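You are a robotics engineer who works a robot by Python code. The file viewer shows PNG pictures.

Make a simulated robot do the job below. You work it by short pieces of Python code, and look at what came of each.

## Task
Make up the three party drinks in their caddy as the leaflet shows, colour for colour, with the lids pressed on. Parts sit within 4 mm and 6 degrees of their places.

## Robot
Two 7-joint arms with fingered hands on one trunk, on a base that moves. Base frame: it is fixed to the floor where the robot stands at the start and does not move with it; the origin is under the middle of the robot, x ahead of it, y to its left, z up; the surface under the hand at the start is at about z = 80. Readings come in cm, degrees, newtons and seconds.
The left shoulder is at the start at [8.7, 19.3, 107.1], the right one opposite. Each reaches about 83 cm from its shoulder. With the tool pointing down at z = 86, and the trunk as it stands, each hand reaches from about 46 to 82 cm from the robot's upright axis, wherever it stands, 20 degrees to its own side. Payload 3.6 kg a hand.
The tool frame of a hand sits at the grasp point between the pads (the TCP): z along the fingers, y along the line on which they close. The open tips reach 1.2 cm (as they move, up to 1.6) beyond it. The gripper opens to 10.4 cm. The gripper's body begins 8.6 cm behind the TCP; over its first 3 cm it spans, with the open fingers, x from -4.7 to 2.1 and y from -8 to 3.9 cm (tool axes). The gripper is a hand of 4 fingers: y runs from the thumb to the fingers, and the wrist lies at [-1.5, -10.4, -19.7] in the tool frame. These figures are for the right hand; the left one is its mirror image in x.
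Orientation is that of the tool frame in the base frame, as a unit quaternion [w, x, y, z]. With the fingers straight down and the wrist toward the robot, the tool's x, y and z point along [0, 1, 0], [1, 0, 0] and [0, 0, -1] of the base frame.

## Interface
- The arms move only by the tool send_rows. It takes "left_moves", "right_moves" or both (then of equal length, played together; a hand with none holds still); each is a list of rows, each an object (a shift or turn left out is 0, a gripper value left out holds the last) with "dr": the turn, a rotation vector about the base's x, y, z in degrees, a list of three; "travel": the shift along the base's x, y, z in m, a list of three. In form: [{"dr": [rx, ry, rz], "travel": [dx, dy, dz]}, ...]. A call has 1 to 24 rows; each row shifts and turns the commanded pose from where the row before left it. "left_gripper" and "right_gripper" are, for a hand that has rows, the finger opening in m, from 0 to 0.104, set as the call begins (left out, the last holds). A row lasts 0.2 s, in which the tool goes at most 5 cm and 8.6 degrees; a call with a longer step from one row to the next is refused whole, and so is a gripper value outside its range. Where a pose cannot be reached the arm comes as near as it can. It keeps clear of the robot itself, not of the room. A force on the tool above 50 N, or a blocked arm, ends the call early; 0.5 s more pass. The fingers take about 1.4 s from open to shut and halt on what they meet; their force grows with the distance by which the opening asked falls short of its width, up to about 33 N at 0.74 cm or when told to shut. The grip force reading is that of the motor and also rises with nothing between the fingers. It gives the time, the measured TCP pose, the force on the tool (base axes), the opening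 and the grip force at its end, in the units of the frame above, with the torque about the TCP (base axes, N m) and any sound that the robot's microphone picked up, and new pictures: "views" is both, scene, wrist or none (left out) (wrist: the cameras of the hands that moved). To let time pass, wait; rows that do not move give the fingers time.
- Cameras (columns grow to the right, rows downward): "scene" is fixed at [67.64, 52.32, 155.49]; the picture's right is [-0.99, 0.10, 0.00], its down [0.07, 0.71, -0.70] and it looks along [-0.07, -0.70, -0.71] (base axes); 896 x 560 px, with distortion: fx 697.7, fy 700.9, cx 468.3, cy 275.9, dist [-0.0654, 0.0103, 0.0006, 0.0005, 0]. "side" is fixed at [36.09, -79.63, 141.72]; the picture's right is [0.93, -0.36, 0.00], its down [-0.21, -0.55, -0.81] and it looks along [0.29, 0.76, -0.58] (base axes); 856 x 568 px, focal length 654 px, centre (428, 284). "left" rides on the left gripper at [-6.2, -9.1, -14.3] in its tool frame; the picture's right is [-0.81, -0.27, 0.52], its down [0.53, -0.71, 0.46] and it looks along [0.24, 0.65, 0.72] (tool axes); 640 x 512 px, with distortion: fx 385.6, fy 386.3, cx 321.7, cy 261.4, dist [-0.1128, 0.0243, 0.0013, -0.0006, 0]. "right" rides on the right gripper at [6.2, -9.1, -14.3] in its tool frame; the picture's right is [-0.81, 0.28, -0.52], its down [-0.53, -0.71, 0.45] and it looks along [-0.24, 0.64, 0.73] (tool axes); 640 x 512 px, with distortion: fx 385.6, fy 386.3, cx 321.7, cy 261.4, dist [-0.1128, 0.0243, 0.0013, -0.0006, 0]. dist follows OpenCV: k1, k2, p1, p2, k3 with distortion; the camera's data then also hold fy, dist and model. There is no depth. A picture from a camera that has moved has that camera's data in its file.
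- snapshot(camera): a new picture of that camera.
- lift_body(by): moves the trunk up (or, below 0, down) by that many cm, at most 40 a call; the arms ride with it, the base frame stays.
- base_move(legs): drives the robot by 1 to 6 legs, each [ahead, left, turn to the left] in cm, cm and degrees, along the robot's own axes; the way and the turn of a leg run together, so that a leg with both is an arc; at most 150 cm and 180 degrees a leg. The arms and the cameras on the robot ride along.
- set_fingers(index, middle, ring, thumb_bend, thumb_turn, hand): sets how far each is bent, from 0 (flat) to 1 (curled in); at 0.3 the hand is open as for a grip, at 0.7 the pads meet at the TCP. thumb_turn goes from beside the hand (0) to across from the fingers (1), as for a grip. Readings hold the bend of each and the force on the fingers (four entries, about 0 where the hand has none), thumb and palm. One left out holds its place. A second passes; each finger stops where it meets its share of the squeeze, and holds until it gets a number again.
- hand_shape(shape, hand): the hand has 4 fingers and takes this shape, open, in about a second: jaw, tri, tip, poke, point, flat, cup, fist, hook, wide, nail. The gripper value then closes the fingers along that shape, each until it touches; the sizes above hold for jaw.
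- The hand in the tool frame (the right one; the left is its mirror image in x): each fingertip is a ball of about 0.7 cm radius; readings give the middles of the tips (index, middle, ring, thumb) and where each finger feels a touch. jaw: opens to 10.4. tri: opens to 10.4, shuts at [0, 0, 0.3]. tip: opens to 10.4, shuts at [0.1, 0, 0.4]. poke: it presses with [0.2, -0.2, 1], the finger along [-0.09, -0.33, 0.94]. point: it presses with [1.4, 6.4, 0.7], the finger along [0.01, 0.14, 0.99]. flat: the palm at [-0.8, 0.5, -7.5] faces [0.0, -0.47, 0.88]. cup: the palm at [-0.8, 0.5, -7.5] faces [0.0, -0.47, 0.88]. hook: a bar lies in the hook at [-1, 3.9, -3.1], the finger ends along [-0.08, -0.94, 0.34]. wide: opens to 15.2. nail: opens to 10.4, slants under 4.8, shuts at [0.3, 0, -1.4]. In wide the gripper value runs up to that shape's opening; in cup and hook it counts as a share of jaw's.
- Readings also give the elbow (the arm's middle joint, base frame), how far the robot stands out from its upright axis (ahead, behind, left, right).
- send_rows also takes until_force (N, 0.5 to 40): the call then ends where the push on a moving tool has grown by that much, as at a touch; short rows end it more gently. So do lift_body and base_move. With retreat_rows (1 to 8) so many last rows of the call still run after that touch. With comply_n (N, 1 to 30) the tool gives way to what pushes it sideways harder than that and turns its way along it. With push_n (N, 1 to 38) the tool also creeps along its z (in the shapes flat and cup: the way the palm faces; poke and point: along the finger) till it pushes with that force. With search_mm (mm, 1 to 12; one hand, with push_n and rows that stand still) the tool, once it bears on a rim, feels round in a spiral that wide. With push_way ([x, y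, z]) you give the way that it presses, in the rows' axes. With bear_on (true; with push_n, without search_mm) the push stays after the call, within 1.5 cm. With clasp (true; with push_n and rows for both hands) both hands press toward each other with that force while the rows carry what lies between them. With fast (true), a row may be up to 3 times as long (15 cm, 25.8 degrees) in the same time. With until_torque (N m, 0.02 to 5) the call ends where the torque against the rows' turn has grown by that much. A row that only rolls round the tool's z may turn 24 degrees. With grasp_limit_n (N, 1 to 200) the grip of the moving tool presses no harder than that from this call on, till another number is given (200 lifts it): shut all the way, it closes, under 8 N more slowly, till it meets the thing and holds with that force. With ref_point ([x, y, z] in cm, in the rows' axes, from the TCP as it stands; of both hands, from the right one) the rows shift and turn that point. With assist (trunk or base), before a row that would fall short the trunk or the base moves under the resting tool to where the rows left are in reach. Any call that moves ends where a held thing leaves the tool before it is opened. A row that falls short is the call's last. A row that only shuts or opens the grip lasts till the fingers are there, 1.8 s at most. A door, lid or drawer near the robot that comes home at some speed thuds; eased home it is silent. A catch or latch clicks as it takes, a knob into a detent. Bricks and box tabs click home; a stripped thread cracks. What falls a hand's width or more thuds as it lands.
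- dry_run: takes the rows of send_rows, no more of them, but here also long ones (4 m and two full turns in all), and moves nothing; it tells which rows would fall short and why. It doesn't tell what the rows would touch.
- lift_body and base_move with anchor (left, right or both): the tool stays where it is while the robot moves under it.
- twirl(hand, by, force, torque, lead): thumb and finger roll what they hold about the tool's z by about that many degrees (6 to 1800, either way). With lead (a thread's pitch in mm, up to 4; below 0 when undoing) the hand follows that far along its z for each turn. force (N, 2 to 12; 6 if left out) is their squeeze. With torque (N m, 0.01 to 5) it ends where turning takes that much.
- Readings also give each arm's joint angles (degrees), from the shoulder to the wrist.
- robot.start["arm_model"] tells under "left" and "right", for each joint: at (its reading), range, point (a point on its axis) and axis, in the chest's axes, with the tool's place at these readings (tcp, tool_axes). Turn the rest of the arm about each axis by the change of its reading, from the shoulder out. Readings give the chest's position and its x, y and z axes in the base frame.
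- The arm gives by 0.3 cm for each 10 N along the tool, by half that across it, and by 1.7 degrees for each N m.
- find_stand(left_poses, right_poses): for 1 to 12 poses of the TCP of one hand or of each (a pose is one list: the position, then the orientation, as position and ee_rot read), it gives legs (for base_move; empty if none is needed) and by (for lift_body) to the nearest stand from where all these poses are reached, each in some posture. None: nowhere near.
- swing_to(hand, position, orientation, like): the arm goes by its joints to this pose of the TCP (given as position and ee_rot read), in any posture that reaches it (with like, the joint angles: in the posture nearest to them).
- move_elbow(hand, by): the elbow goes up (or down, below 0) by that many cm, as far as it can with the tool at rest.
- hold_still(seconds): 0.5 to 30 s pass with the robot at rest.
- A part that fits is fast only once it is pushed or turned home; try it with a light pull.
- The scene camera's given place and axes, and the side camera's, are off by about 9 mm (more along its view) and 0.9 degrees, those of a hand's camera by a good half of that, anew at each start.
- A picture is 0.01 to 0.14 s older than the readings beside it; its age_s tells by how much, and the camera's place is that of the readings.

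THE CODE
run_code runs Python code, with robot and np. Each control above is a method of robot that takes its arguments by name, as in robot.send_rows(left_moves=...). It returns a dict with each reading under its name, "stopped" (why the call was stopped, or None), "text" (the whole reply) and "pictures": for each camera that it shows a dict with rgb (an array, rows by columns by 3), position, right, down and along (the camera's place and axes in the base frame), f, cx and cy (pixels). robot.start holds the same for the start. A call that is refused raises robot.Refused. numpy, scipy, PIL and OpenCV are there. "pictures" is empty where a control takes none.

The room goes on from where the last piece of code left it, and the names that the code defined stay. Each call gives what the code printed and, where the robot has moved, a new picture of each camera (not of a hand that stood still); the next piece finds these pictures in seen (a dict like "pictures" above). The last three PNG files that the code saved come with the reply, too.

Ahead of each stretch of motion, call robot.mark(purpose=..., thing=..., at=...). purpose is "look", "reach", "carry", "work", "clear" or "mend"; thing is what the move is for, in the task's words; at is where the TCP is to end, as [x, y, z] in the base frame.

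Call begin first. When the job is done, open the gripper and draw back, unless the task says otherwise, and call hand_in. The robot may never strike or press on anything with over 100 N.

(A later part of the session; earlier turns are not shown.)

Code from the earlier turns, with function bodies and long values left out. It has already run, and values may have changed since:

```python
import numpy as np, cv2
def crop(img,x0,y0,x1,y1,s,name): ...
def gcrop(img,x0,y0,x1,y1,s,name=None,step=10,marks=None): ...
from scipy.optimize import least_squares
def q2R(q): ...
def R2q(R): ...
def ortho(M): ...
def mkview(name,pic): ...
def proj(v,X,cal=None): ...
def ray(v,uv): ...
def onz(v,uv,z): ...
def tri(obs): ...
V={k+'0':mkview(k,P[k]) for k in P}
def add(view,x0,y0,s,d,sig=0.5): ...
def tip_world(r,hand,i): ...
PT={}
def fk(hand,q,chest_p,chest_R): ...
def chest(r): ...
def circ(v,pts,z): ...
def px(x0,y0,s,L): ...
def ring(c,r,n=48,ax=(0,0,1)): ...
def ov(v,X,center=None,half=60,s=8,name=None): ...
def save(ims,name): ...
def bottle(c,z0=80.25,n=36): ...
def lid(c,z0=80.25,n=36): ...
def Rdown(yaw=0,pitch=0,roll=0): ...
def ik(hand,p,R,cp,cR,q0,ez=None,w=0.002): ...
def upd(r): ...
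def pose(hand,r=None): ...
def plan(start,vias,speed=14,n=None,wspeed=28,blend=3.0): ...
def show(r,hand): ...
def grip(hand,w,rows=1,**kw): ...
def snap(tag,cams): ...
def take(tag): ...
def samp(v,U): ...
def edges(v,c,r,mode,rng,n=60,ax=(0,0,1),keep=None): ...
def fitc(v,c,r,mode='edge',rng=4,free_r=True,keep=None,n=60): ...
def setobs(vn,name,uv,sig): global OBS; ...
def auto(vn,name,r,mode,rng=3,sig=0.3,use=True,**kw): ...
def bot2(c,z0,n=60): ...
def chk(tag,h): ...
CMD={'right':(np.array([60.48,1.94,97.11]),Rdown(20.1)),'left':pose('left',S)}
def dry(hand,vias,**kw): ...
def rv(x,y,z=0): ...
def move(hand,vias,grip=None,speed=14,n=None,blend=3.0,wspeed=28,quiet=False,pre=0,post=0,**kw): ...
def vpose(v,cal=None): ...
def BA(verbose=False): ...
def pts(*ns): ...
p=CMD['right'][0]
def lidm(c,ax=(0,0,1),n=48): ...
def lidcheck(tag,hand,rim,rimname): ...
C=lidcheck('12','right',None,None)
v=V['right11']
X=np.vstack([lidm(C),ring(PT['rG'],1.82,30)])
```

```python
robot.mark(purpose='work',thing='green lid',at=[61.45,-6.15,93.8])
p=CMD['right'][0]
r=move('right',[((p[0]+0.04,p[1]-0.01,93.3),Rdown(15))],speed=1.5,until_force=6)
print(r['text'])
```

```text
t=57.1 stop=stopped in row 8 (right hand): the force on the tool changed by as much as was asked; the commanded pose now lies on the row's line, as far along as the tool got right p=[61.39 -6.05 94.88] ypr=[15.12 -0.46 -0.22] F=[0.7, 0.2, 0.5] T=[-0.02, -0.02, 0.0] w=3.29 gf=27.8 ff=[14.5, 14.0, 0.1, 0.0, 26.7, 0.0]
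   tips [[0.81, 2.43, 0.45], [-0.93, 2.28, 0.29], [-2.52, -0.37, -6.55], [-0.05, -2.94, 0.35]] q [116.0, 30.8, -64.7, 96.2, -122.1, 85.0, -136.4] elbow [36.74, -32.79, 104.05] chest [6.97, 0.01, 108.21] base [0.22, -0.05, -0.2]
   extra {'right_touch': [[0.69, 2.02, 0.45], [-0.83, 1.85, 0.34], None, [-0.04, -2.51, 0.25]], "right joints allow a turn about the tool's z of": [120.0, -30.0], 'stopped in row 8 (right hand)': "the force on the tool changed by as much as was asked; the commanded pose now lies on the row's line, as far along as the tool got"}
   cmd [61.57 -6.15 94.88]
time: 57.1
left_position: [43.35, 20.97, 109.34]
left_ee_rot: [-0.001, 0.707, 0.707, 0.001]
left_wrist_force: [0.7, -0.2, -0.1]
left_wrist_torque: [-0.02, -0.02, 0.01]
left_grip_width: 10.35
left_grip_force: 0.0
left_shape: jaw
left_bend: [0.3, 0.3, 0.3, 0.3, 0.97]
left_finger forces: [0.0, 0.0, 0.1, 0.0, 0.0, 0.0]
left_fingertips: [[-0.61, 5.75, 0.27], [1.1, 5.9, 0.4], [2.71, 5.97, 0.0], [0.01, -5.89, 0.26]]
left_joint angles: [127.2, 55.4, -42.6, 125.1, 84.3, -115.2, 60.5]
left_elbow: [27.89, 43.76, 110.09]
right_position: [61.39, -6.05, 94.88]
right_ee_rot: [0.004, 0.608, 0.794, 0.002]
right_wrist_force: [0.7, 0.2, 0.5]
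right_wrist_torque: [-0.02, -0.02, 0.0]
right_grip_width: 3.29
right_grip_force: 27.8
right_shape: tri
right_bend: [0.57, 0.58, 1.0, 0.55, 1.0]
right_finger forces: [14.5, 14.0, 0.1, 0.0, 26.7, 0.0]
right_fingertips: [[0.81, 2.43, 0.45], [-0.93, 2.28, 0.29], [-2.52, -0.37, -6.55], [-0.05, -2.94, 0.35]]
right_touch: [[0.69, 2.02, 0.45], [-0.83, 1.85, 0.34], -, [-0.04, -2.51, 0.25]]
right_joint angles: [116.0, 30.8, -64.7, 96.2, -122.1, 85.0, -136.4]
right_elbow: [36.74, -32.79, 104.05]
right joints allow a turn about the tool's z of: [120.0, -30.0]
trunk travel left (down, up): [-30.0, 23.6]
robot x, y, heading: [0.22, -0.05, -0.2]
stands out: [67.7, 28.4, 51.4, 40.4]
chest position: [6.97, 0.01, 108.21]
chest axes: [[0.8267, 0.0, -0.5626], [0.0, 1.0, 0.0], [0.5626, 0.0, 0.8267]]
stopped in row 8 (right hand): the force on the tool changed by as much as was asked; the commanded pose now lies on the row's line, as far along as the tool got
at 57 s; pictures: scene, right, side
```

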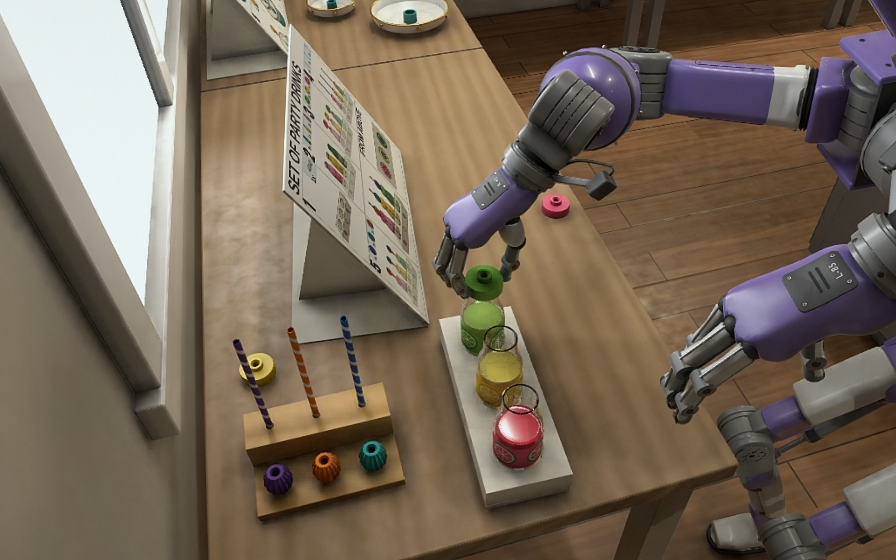

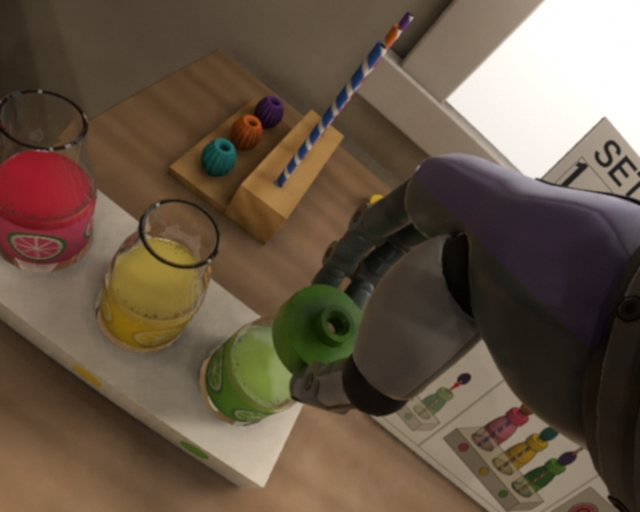

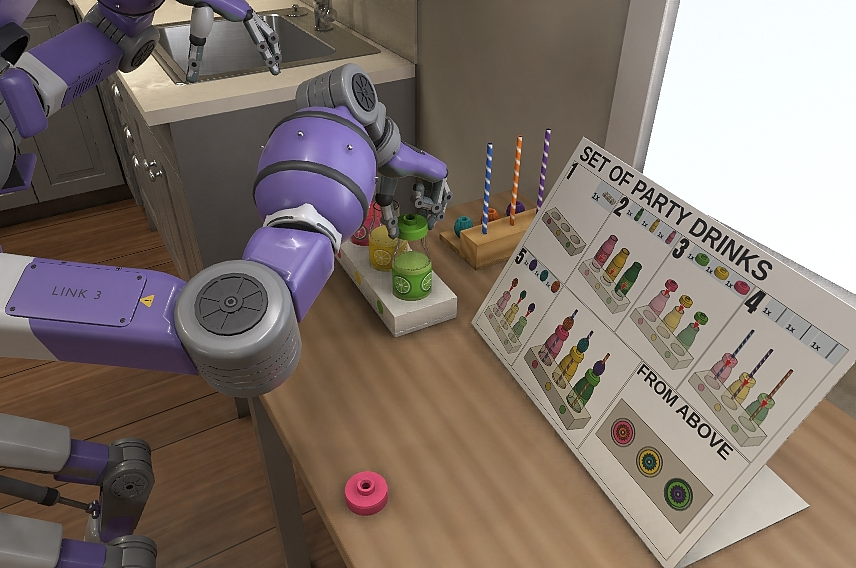

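```python
take('13')
C=lidcheck('13','right',None,None)
for n in('rY','rP'): auto('right13',n,1.82,'ridge',rng=4,use=False); auto('right12',n,1.82,'ridge',rng=4,use=False)
X=np.vstack([lidm(C),ring(PT['rG']-[0,0,1.3],1.93,30)])
save([ov(V['scene13'],X,half=32,s=12),ov(V['side13'],X,half=32,s=12)],'a.png')
save([ov(V['scene13'],[],center=C-[0,0,2],half=32,s=12),ov(V['side13'],[],center=C-[0,0,2],half=32,s=12)],'b.png')
```

```text
hole [61.25 -6.12 95.81] 0.5553708453069494 [331.94 322.73] 27 0.32824605769595006
right13 rY d [ 0.11 -0.  ] r 1.848 n 57 med 0.2
right12 rY d [-0.03 -0.02] r 1.836 n 59 med 0.19
right13 rP d [0.1  0.06] r 1.842 n 44 med 0.23
right12 rP d [-0.02  0.01] r 1.835 n 45 med 0.2
at 57 s; pictures: a.png, b.png
```

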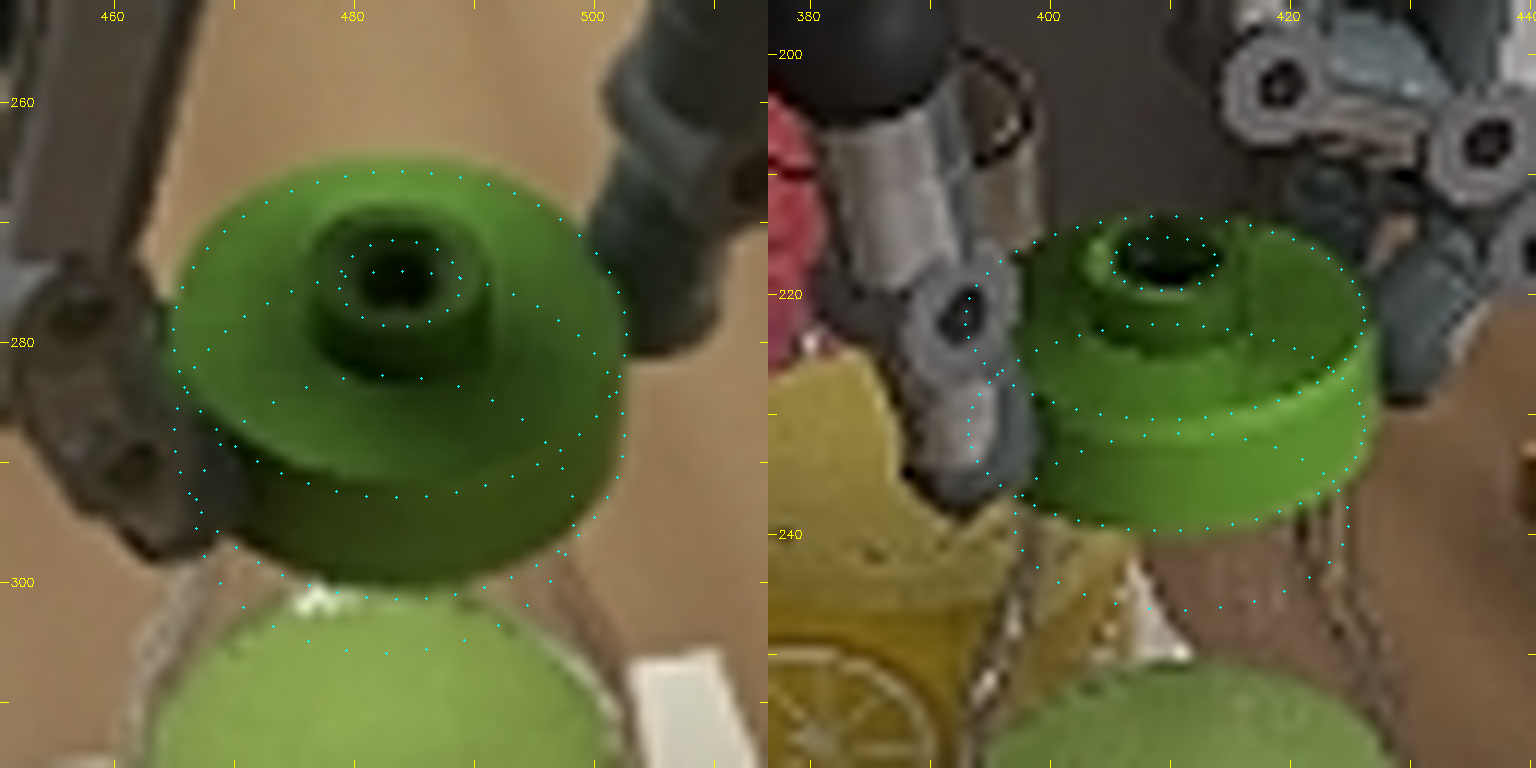

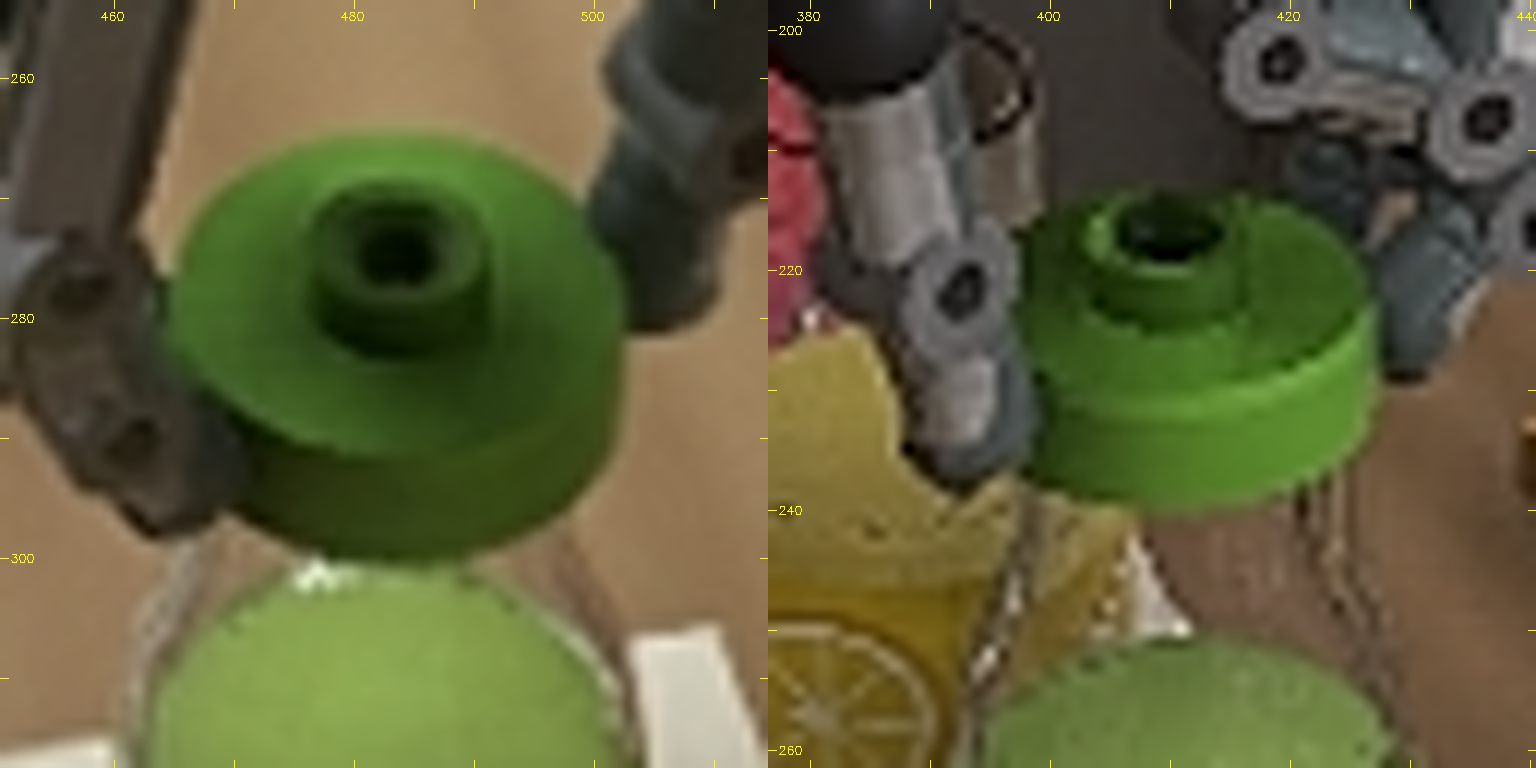

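```python
r=upd(robot.send_rows(right_moves=[{} for _ in range(7)],push_n=20)); show(r,'right')
print([l for l in r['text'].split('\n') if not l.startswith(('left','right_','chest'))])
```

```text
t=58.9 stop=None right p=[61.56 -6.19 94.68] ypr=[15.12 -1.79 -0.07] F=[0.8, -0.3, 20.9] T=[0.1, -0.28, -0.07] w=3.34 gf=27.9 ff=[17.4, 18.3, 0.0, 0.1, 29.4, 0.0]
   tips [[0.82, 2.35, 0.34], [-0.72, 2.19, 0.17], [-2.52, -0.37, -6.55], [0.08, -3.0, 0.33]] q [115.2, 31.3, -64.9, 97.0, -123.3, 83.7, -135.9] elbow [36.5, -33.2, 103.83] chest [6.8, 0.11, 108.2] base [0.22, -0.05, -0.2]
   extra {'left_mean force': [0.0, -0.21, -0.08], 'right_mean force': [0.09, -0.57, 14.77], 'right_touch': [[0.61, 1.9, 0.37], [-0.71, 1.83, 0.34], None, [0.05, -2.65, 0.25]], "right joints allow a turn about the tool's z of": [120.0, -30.0]}
['time: 58.9', "right joints allow a turn about the tool's z of: [120.0, -30.0]", 'trunk travel left (down, up): [-30.0, 23.6]', 'robot x, y, heading: [0.22, -0.05, -0.2]', 'stands out: [67.7, 28.5, 51.5, 40.6]']
at 59 s; pictures: scene, right, side
```

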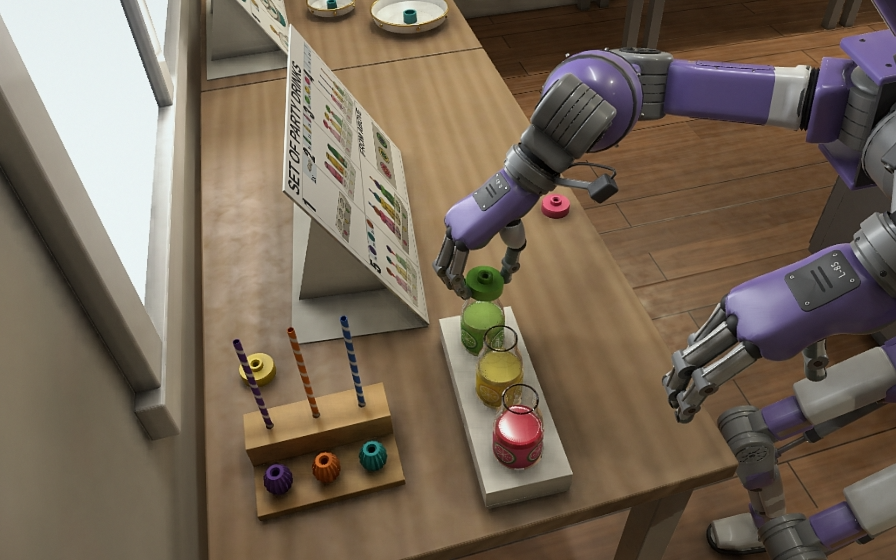

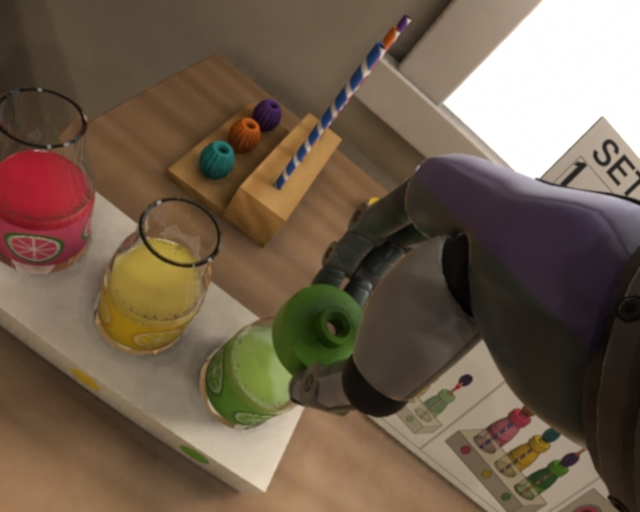

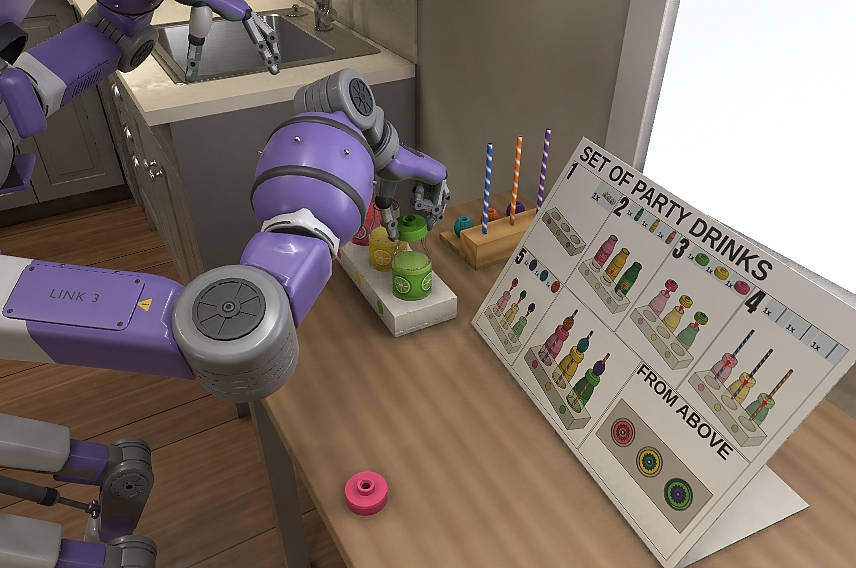

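```python
take('14')
def lid_contour(v,c,ax,n=72):
    # visible silhouette points of a lid (collar-top centre c): far half of top ring, near half of bottom ring
    ax=ax/np.linalg.norm(ax); pc=vpose(v)[1]; out=[]
    for dz,rr,sgn in[(-.70,2.26,-1),(-2.13,2.27,1)]:
        X=ring(c+dz*ax,rr,n,ax); d=pc-X; d/=np.linalg.norm(d,axis=1)[:,None]; nr=(X-(c+dz*ax))/rr
        out.append((dz,rr,np.where(sgn*(nr*d).sum(1)>0.03)[0]))
    return out
def chroma(I,col):
    s=I.sum(-1,keepdims=True)+30; n=I/s
    return {'G':n[...,1]-0.5*(n[...,0]+n[...,2]),'P':n[...,0]+0.3*n[...,2]-1.3*n[...,1],'Y':0.5*(n[...,0]+n[...,1])-n[...,2]}[col]
def fitlid(views,c0,col,ax0=(0,0,1),its=(5,2.5,1.6),wt=0.0,n=72,verbose=True):
    x=np.r_[c0,ax0[0]/ax0[2],ax0[1]/ax0[2]].astype(float)
    for g in its:
        D=[]
        for v in views:
            ax=np.array([x[3],x[4],1.]); ax/=np.linalg.norm(ax); gg=g*(1.6 if v['cam'] in('left','right') else 0.8)
            for dz,rr,ii in lid_contour(v,x[:3],ax,n):
                U=proj(v,ring(x[:3]+dz*ax,rr,n,ax)); T=np.roll(U,-1,0)-np.roll(U,1,0); N=np.c_[T[:,1],-T[:,0]]; N/=np.linalg.norm(N,axis=1)[:,None]
                if np.sum(N*(U-U.mean(0)))<0: N=-N
                t=np.arange(-gg,gg+.01,0.1); G=U[:,None]+t[None,:,None]*N[:,None]
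                a,b=samp(v,G-.7*N[:,None]),samp(v,G+.7*N[:,None]); sc_=np.linalg.norm(a-b,axis=-1)*(chroma(a,col)-chroma(b,col)>0.02)
                k=sc_.argmax(1); ok=np.zeros(n,bool); ok[ii]=True; ok&=(k>0)&(k<len(t)-1)&(sc_.max(1)>10)
                D.append((v,dz,rr,np.where(ok)[0],G[np.arange(n),k],N))
            if v['cam'] in('left','right'):
                i,E,N=edges(v,x[:3],0.61,'up',gg,n,ax); D.append((v,0,0.61,i,E,N))
        def f(y):
            ax=np.array([y[3],y[4],1.]); ax/=np.linalg.norm(ax)
            return np.concatenate([((proj(v,ring(y[:3]+dz*ax,rr,n,ax))-E)*N).sum(1)[i]*(0.5 if v['cam'] in('left','right') else 1) for v,dz,rr,i,E,N in D]+[wt*(y[3:]-np.array(ax0[:2]))])
        s=least_squares(f,x,loss='cauchy',f_scale=0.3); x=s.x
    ax=np.array([x[3],x[4],1.]); ax/=np.linalg.norm(ax)
    if verbose: print('collar',x[:3],'bottom',x[:3]-2.13*ax,'tilt deg',np.degrees(x[3:]),'n',len(s.fun),'med',round(np.median(abs(s.fun)),2))
    return x[:3],ax
for tag in('12','13','14'):
    p,R=pose('right',V['right'+tag]['read']); print(tag,p)
    c,ax=fitlid([V[k+tag] for k in('scene','side','right')],p+[-0.04,-0.05,0.93],'G')
    fitlid([V[k+tag] for k in('scene','side')],c,'G',ax); fitlid([V['right'+tag]],c,'G',ax)
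X=lidm(c,ax)
save([ov(V['scene14'],X,half=32,s=9),ov(V['side14'],X,half=32,s=9),ov(V['right14'],X,half=72,s=4)],'a.png')
def flick(tags,cam,c,half,s,name): save([ov(V[cam+t],[],center=c,half=half,s=s) for t in tags],name)
flick(['12','13','14'],'side',[61.4,-6.2,90],45,6,'b.png')
print(robot.snapshot(camera='scene').keys())
```

```text
12 [61.41 -6.14 95.82]
collar [61.32 -6.18 96.82] bottom [61.3  -6.13 94.69] tilt deg [ 0.47 -1.32] n 213 med 0.19
collar [61.25 -6.16 96.81] bottom [61.3  -6.14 94.68] tilt deg [-1.29 -0.53] n 107 med 0.17
collar [61.01 -6.07 97.21] bottom [60.96 -6.1  95.08] tilt deg [1.17 0.8 ] n 107 med 0.14
13 [61.39 -6.05 94.88]
collar [61.41 -6.32 95.92] bottom [61.32 -6.24 93.79] tilt deg [ 2.54 -2.12] n 200 med 0.28
collar [61.23 -6.23 95.81] bottom [61.29 -6.3  93.68] tilt deg [-1.71  1.96] n 115 med 0.19
collar [61.08 -6.21 96.34] bottom [61.07 -6.22 94.21] tilt deg [0.16 0.33] n 100 med 0.1
14 [61.56 -6.19 94.68]
collar [61.28 -6.32 95.81] bottom [61.31 -6.23 93.68] tilt deg [-0.66 -2.49] n 190 med 0.23
collar [61.06 -6.24 95.69] bottom [61.29 -6.28 93.58] tilt deg [-6.32  1.24] n 120 med 0.19
collar [61.01 -6.23 96.12] bottom [61.15 -6.22 93.99] tilt deg [-3.9  -0.22] n 95 med 0.08
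dict_keys(['stopped', 'text', 'taken', 'pictures'])
at 59 s; pictures: a.png, b.png
```

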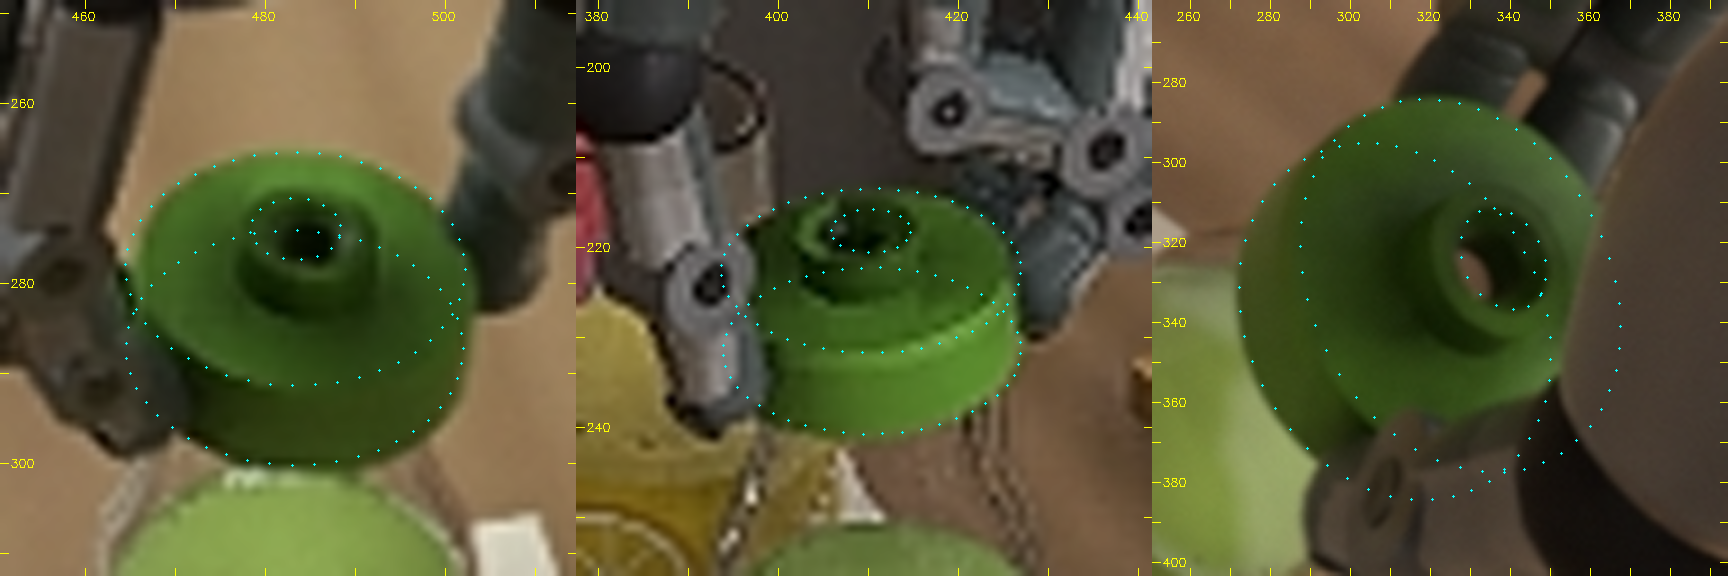

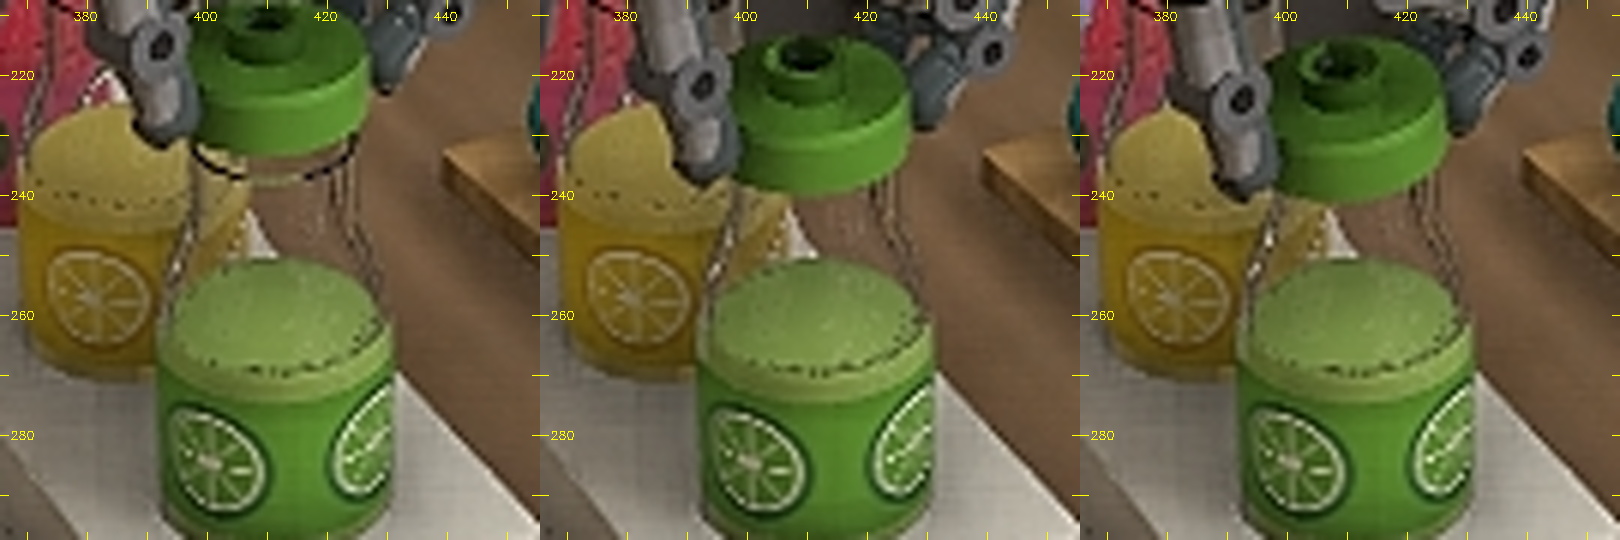

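```python
print(V['right14']['p'],V['right13']['p'])
robot.mark(purpose='mend',thing='green lid',at=[61.55,-6.05,95.3])
r=upd(robot.send_rows(right_moves=[{'travel':[0.0,0.0,0.002]},{'travel':[0.0008,0.0004,0.0015]},{'travel':[0.0005,0.0003,0.0005]},{},{}])); show(r,'right')
snap('15',['scene','side','right'])
p,R=pose('right')
c,ax=fitlid([V[k+'15'] for k in('scene','side')],p+[-0.1,-0.1,0.93],'G'); fitlid([V['right15']],c,'G',ax)
X=np.vstack([lidm(c,ax),ring(PT['rG'],1.82,30)])
save([ov(V['scene15'],X,half=32,s=9),ov(V['side15'],X,half=32,s=9),ov(V['right15'],X,half=72,s=4)],'a.png')
```

```text
[ 50.82  -2.65 108.74] [ 50.96  -2.55 109.28]
t=59.9 stop=None right p=[61.62 -6.11 94.62] ypr=[15.11 -1.08  0.1 ] F=[0.3, -1.2, 14.6] T=[0.01, -0.17, 0.02] w=3.35 gf=27.9 ff=[16.2, 17.4, 0.0, 0.0, 29.3, 0.0]
   tips [[0.82, 2.35, 0.34], [-0.83, 2.22, 0.29], [-2.52, -0.37, -6.55], [0.08, -3.0, 0.33]] q [115.6, 30.9, -64.9, 96.4, -122.8, 84.1, -136.1] elbow [36.43, -33.04, 103.84] chest [6.84, 0.1, 108.19] base [0.22, -0.05, -0.2]
   extra {'left_mean force': [-0.2, 0.04, 0.14], 'right_mean force': [-0.67, -0.69, 14.74], 'right_touch': [[0.82, 1.91, 0.23], [-0.77, 1.9, 0.26], None, [0.02, -2.57, 0.29]], "right joints allow a turn about the tool's z of": [120.0, -30.0]}
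collar [61.16 -6.22 95.73] bottom [61.32 -6.26 93.6 ] tilt deg [-4.12  1.32] n 120 med 0.18
collar [60.98 -6.1  96.06] bottom [61.08 -6.11 93.93] tilt deg [-2.75  0.3 ] n 96 med 0.09
at 60 s; pictures: scene, side, a.png
```

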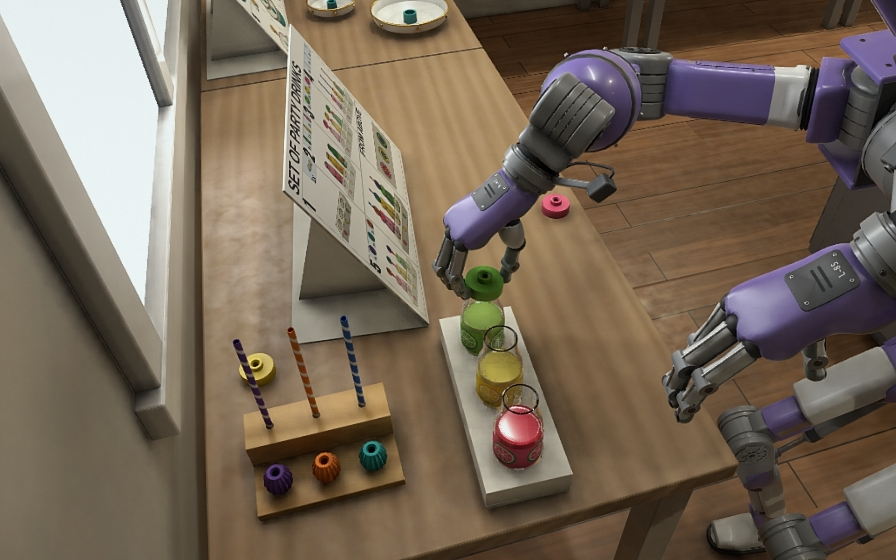

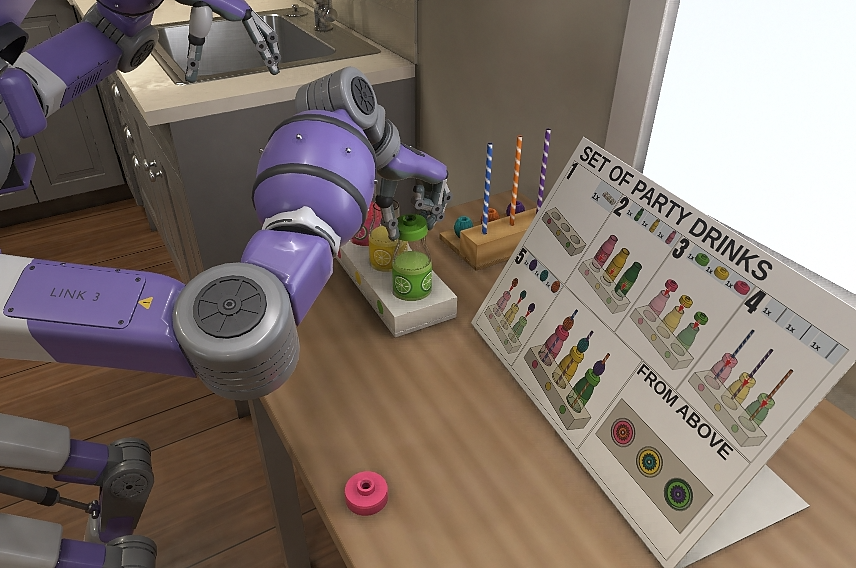

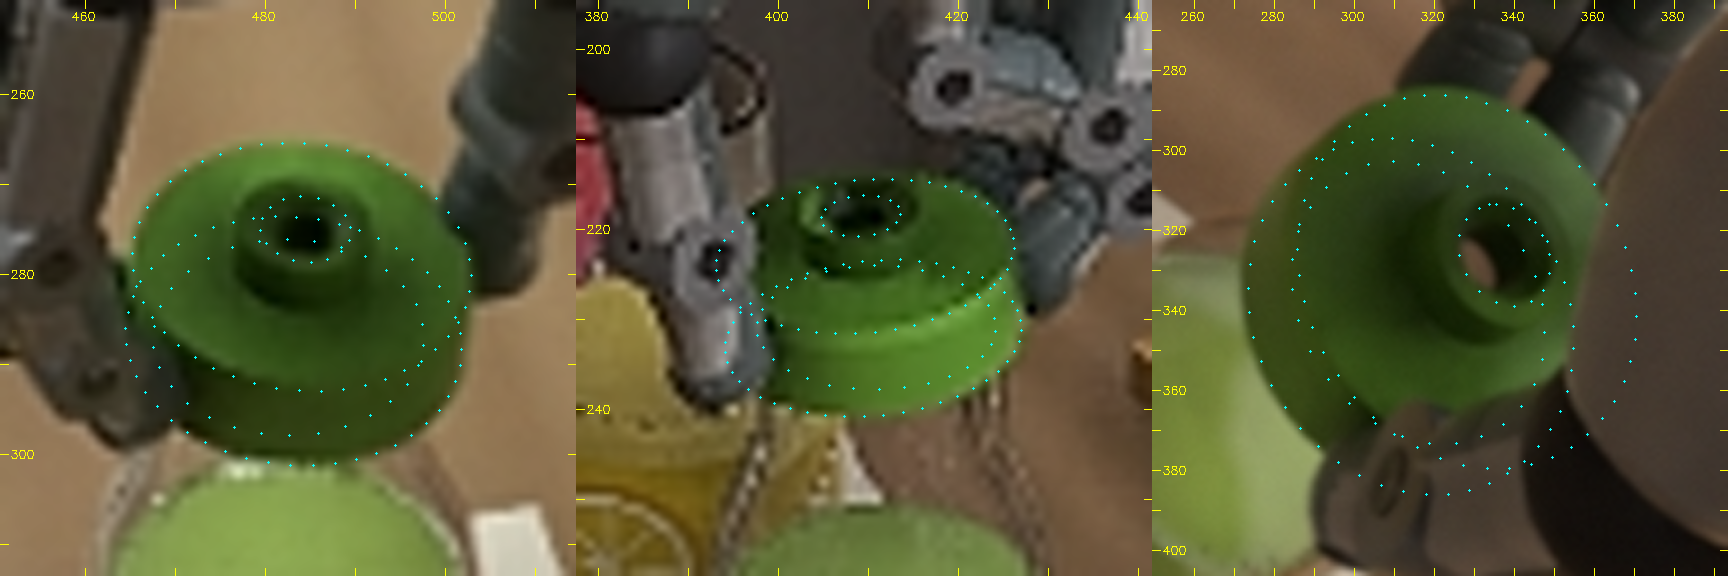

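```python
r=upd(robot.send_rows(right_moves=[{'travel':[0,0,0.004]},{'travel':[0,0,0.005]},{'travel':[0,0,0.003]},{},{}])); show(r,'right')
snap('16',['scene','side','right'])
p,R=pose('right')
c,ax=fitlid([V[k+'16'] for k in('scene','side')],p+[-0.15,-0.1,0.93],'G'); fitlid([V['right16']],c,'G',ax)
X=np.vstack([lidm(c,ax),ring(PT['rG'],1.82,30)])
save([ov(V['scene16'],X,half=32,s=9),ov(V['side16'],X,half=32,s=9),ov(V['right16'],X,half=72,s=4)],'a.png')
```

```text
t=61.0 stop=None right p=[61.48 -6.14 95.07] ypr=[15.11  0.    0.  ] F=[-0.1, 1.0, -0.1] T=[0.0, 0.0, -0.01] w=3.16 gf=28.3 ff=[12.9, 14.1, 0.0, 0.0, 25.8, 0.0]
   tips [[0.95, 2.32, 0.46], [-0.77, 2.37, 0.39], [-2.52, -0.37, -6.55], [-0.05, -2.88, 0.23]] q [116.2, 30.6, -64.8, 95.8, -121.7, 85.1, -136.5] elbow [36.52, -32.8, 104.12] chest [7.06, -0.0, 108.21] base [0.22, -0.05, -0.2]
   extra {'left_mean force': [-0.32, -0.46, 0.13], 'right_mean force': [-0.03, 0.15, 0.07], 'right_touch': [[0.89, 2.04, 0.44], [-0.6, 1.93, 0.36], None, [0.01, -2.51, 0.31]], "right joints allow a turn about the tool's z of": [120.0, -30.0]}
collar [61.18 -6.15 95.86] bottom [61.24 -6.2  93.73] tilt deg [-1.63  1.44] n 119 med 0.27
collar [60.96 -6.03 96.34] bottom [60.94 -6.05 94.21] tilt deg [0.57 0.45] n 102 med 0.11
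at 61 s; pictures: scene, side, a.png
```

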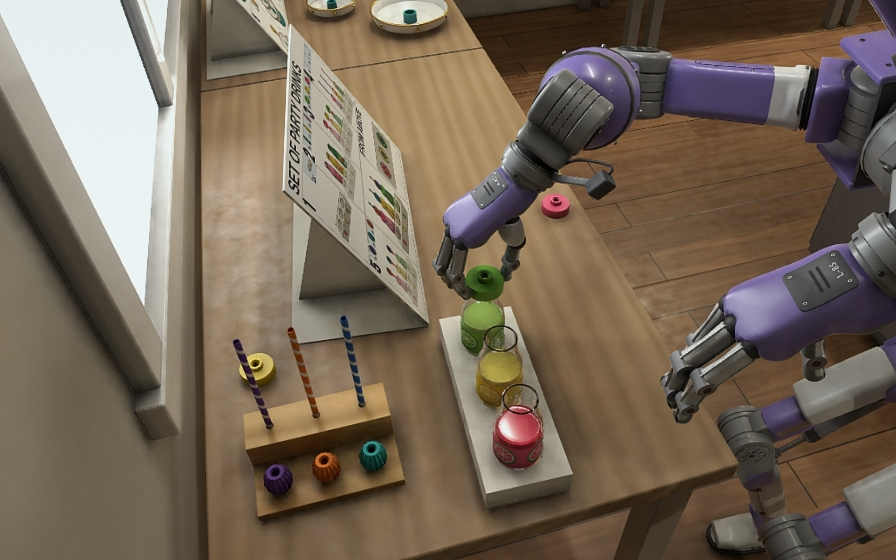

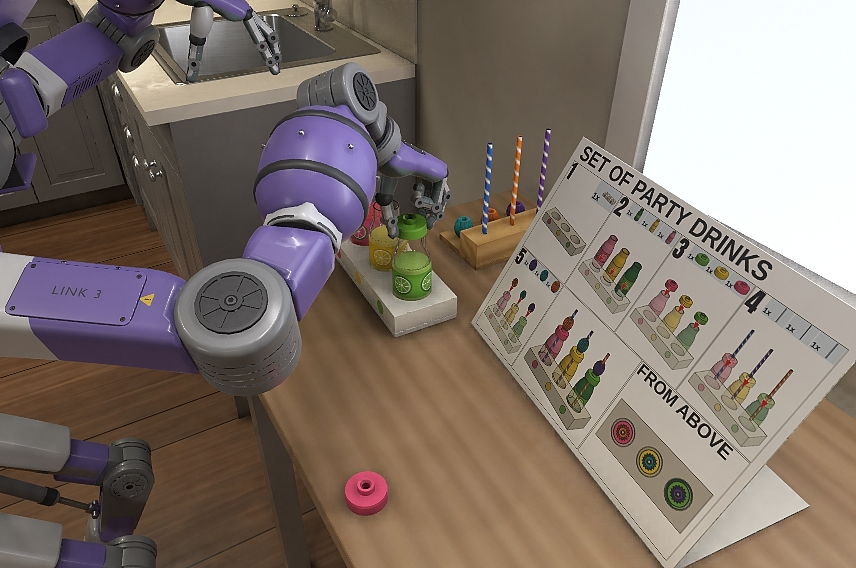

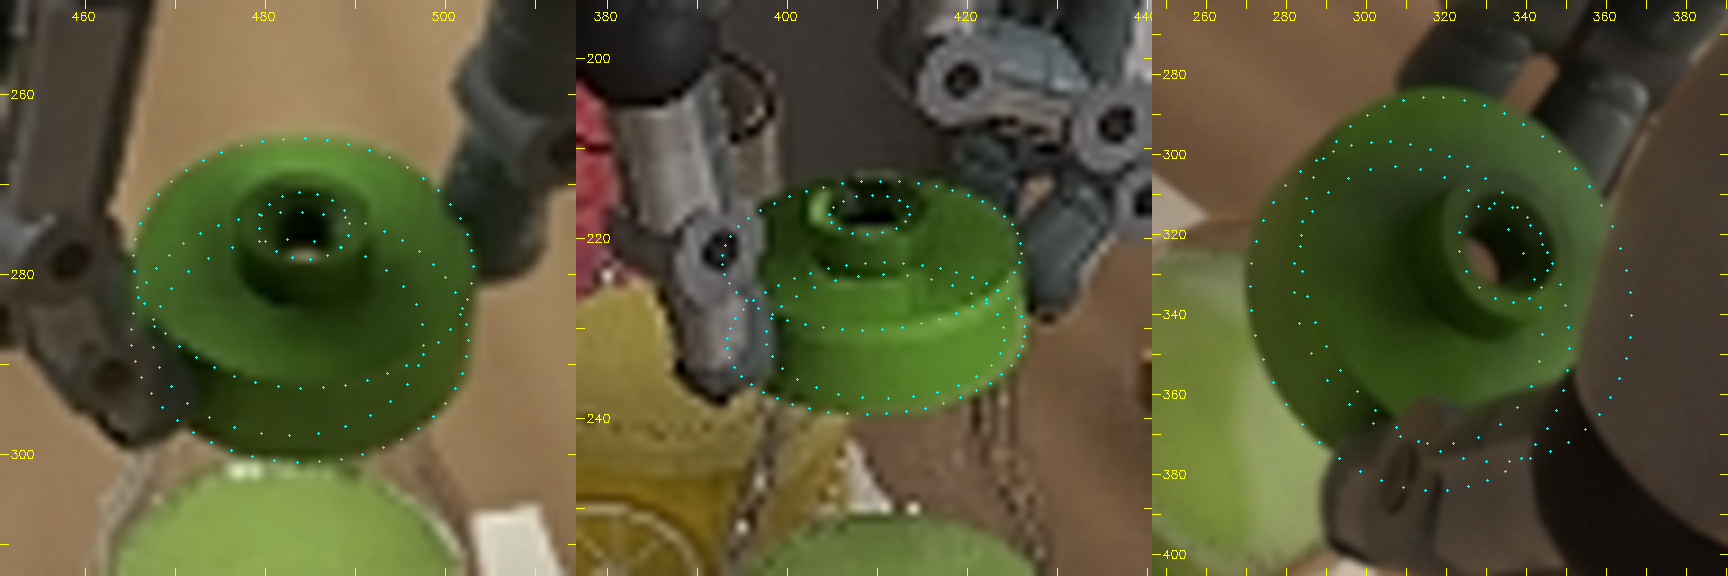

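```python
def shift(va,vb,box):
    x0,y0,x1,y1=box
    a=cv2.cvtColor(va['rgb'][y0:y1,x0:x1],cv2.COLOR_RGB2GRAY).astype(np.float32); b=cv2.cvtColor(vb['rgb'][y0:y1,x0:x1],cv2.COLOR_RGB2GRAY).astype(np.float32)
    _,W=cv2.findTransformECC(a,b,np.eye(2,3,dtype=np.float32),cv2.MOTION_TRANSLATION,(3,100,1e-6),None,1); return W[:,2]
for t in('13','14','16'):
    print(t,'side label',shift(V['side12'],V['side'+t],(392,258,432,298)),'scene label',shift(V['scene12'],V['scene'+t],(460,312,490,345)),
      'ref side',shift(V['side12'],V['side'+t],(560,300,620,360)),'ref scene',shift(V['scene12'],V['scene'+t],(260,440,390,500)))
for vn in('scene10','side10'): 
    C,rr=auto(vn,'rG',1.82,'ridge',rng=2,use=False); print(C)
```

```text
13 side label [0.01 0.06] scene label [-0.01  0.1 ] ref side [0. 0.] ref scene [ 0. -0.]
14 side label [0.03 0.  ] scene label [-0.03  0.08] ref side [ 0. -0.] ref scene [-0. -0.]
16 side label [ 0.3  -0.16] scene label [-0.05  0.18] ref side [0. 0.] ref scene [0.01 0.  ]
scene10 rG d [-0.01  0.01] r 1.825 n 59 med 0.19
[61.38 -6.2  93.73]
side10 rG d [ 0.02 -0.01] r 1.819 n 45 med 0.18
[61.41 -6.21 93.73]
at 61 s; pictures: none, as the robot has not moved
```

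```python
r=upd(robot.send_rows(right_moves=[{'travel':[0.0012,0.0001,0.001]},{'travel':[0.001,0.0001,0]},{},{}])); show(r,'right')
snap('17',['scene','side','right'])
p,R=pose('right')
c,ax=fitlid([V[k+'17'] for k in('scene','side')],p+[-0.24,-0.03,0.85],'G'); fitlid([V['right17']],c,'G',ax)
off=np.array([61.43,-6.18])-(c-2.13*ax)[:2]; print(off)
if np.linalg.norm(off)<0.09:
    robot.mark(purpose='work',thing='green lid',at=[61.7,-6.1,93.8])
    r=upd(robot.send_rows(right_moves=[{'travel':[0,0,-0.002]} for _ in range(10)],until_force=6)); show(r,'right')
```

```text
t=61.9 stop=None right p=[61.69 -6.22 95.12] ypr=[15.11 -0.16 -0.02] F=[0.8, 0.0, -0.7] T=[0.01, -0.01, -0.02] w=3.21 gf=27.7 ff=[13.0, 12.8, 0.0, 0.0, 26.0, 0.0]
   tips [[0.82, 2.32, 0.44], [-1.11, 2.24, 0.3], [-2.52, -0.37, -6.55], [0.12, -2.99, 0.35]] q [116.4, 30.4, -64.8, 95.1, -121.6, 84.9, -136.9] elbow [36.77, -32.72, 104.39] chest [7.06, -0.0, 108.22] base [0.22, -0.05, -0.2]
   extra {'left_mean force': [0.13, -0.24, -0.22], 'right_mean force': [0.05, 0.03, -0.27], 'right_touch': [[0.64, 1.97, 0.44], [-0.98, 1.81, 0.3], None, [0.08, -2.57, 0.22]], "right joints allow a turn about the tool's z of": [120.0, -30.0]}
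collar [61.45 -6.24 96.01] bottom [61.5  -6.31 93.88] tilt deg [-1.4   1.76] n 121 med 0.24
collar [61.22 -6.17 96.38] bottom [61.22 -6.2  94.25] tilt deg [0.13 0.99] n 103 med 0.08
[-0.07  0.13]
at 62 s; pictures: scene, side
```

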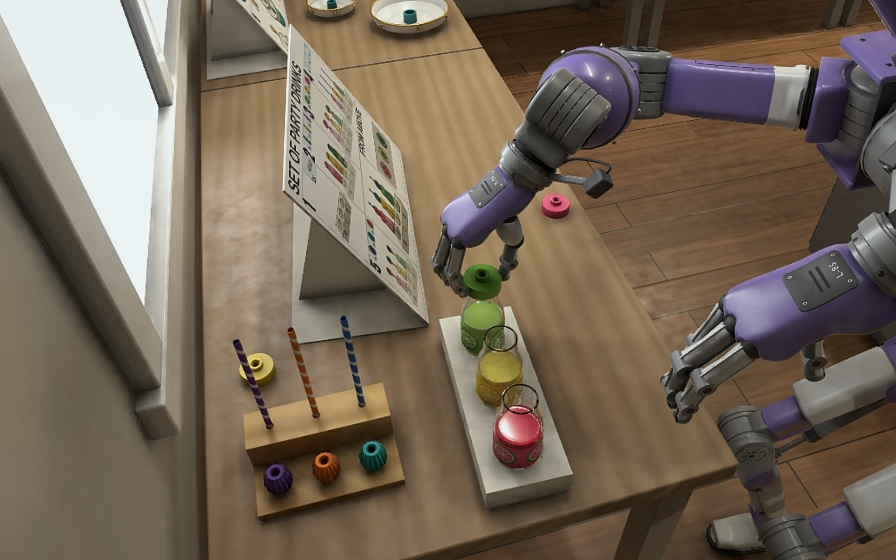

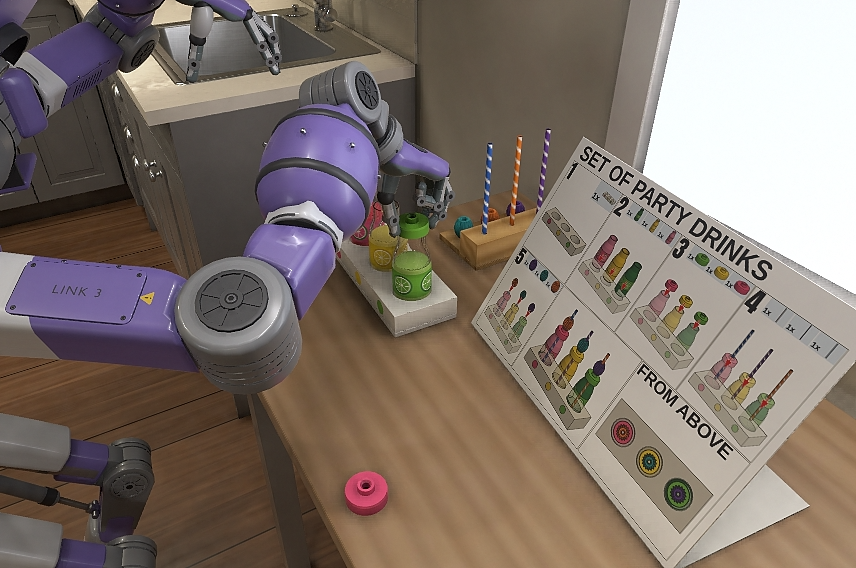

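```python
print(shift(V['side12'],V['side17'],(392,258,432,298)),shift(V['scene12'],V['scene17'],(460,312,490,345)))
robot.mark(purpose='work',thing='green lid',at=[61.65,-6.1,93.8])
r=upd(robot.send_rows(right_moves=[{'travel':[-0.0005,0.001,0]},{}]+[{'travel':[0,0,-0.002]} for _ in range(10)],until_force=6)); show(r,'right')
```

```text
[ 0.29 -0.16] [-0.05  0.17]
t=63.8 stop=stopped in row 7 (right hand): the force on the tool changed by as much as was asked; the commanded pose now lies on the row's line, as far along as the tool got right p=[61.75 -6.02 94.96] ypr=[15.11  0.    0.  ] F=[0.1, 0.1, 0.8] T=[0.01, 0.06, 0.01] w=3.21 gf=27.7 ff=[13.6, 16.3, 0.0, 0.0, 28.3, 0.1]
   tips [[0.82, 2.32, 0.44], [-0.98, 2.24, 0.37], [-2.52, -0.37, -6.55], [-0.07, -2.97, 0.31]] q [116.4, 30.1, -65.0, 94.8, -121.8, 84.8, -136.8] elbow [36.64, -32.59, 104.27] chest [7.04, -0.0, 108.22] base [0.22, -0.05, -0.2]
   extra {'right_touch': [[0.61, 2.03, 0.38], [-0.84, 1.98, 0.39], None, [-0.11, -2.5, 0.32]], "right joints allow a turn about the tool's z of": [120.0, -30.0], 'stopped in row 7 (right hand)': "the force on the tool changed by as much as was asked; the commanded pose now lies on the row's line, as far along as the tool got"}
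at 64 s; pictures: scene, side
```

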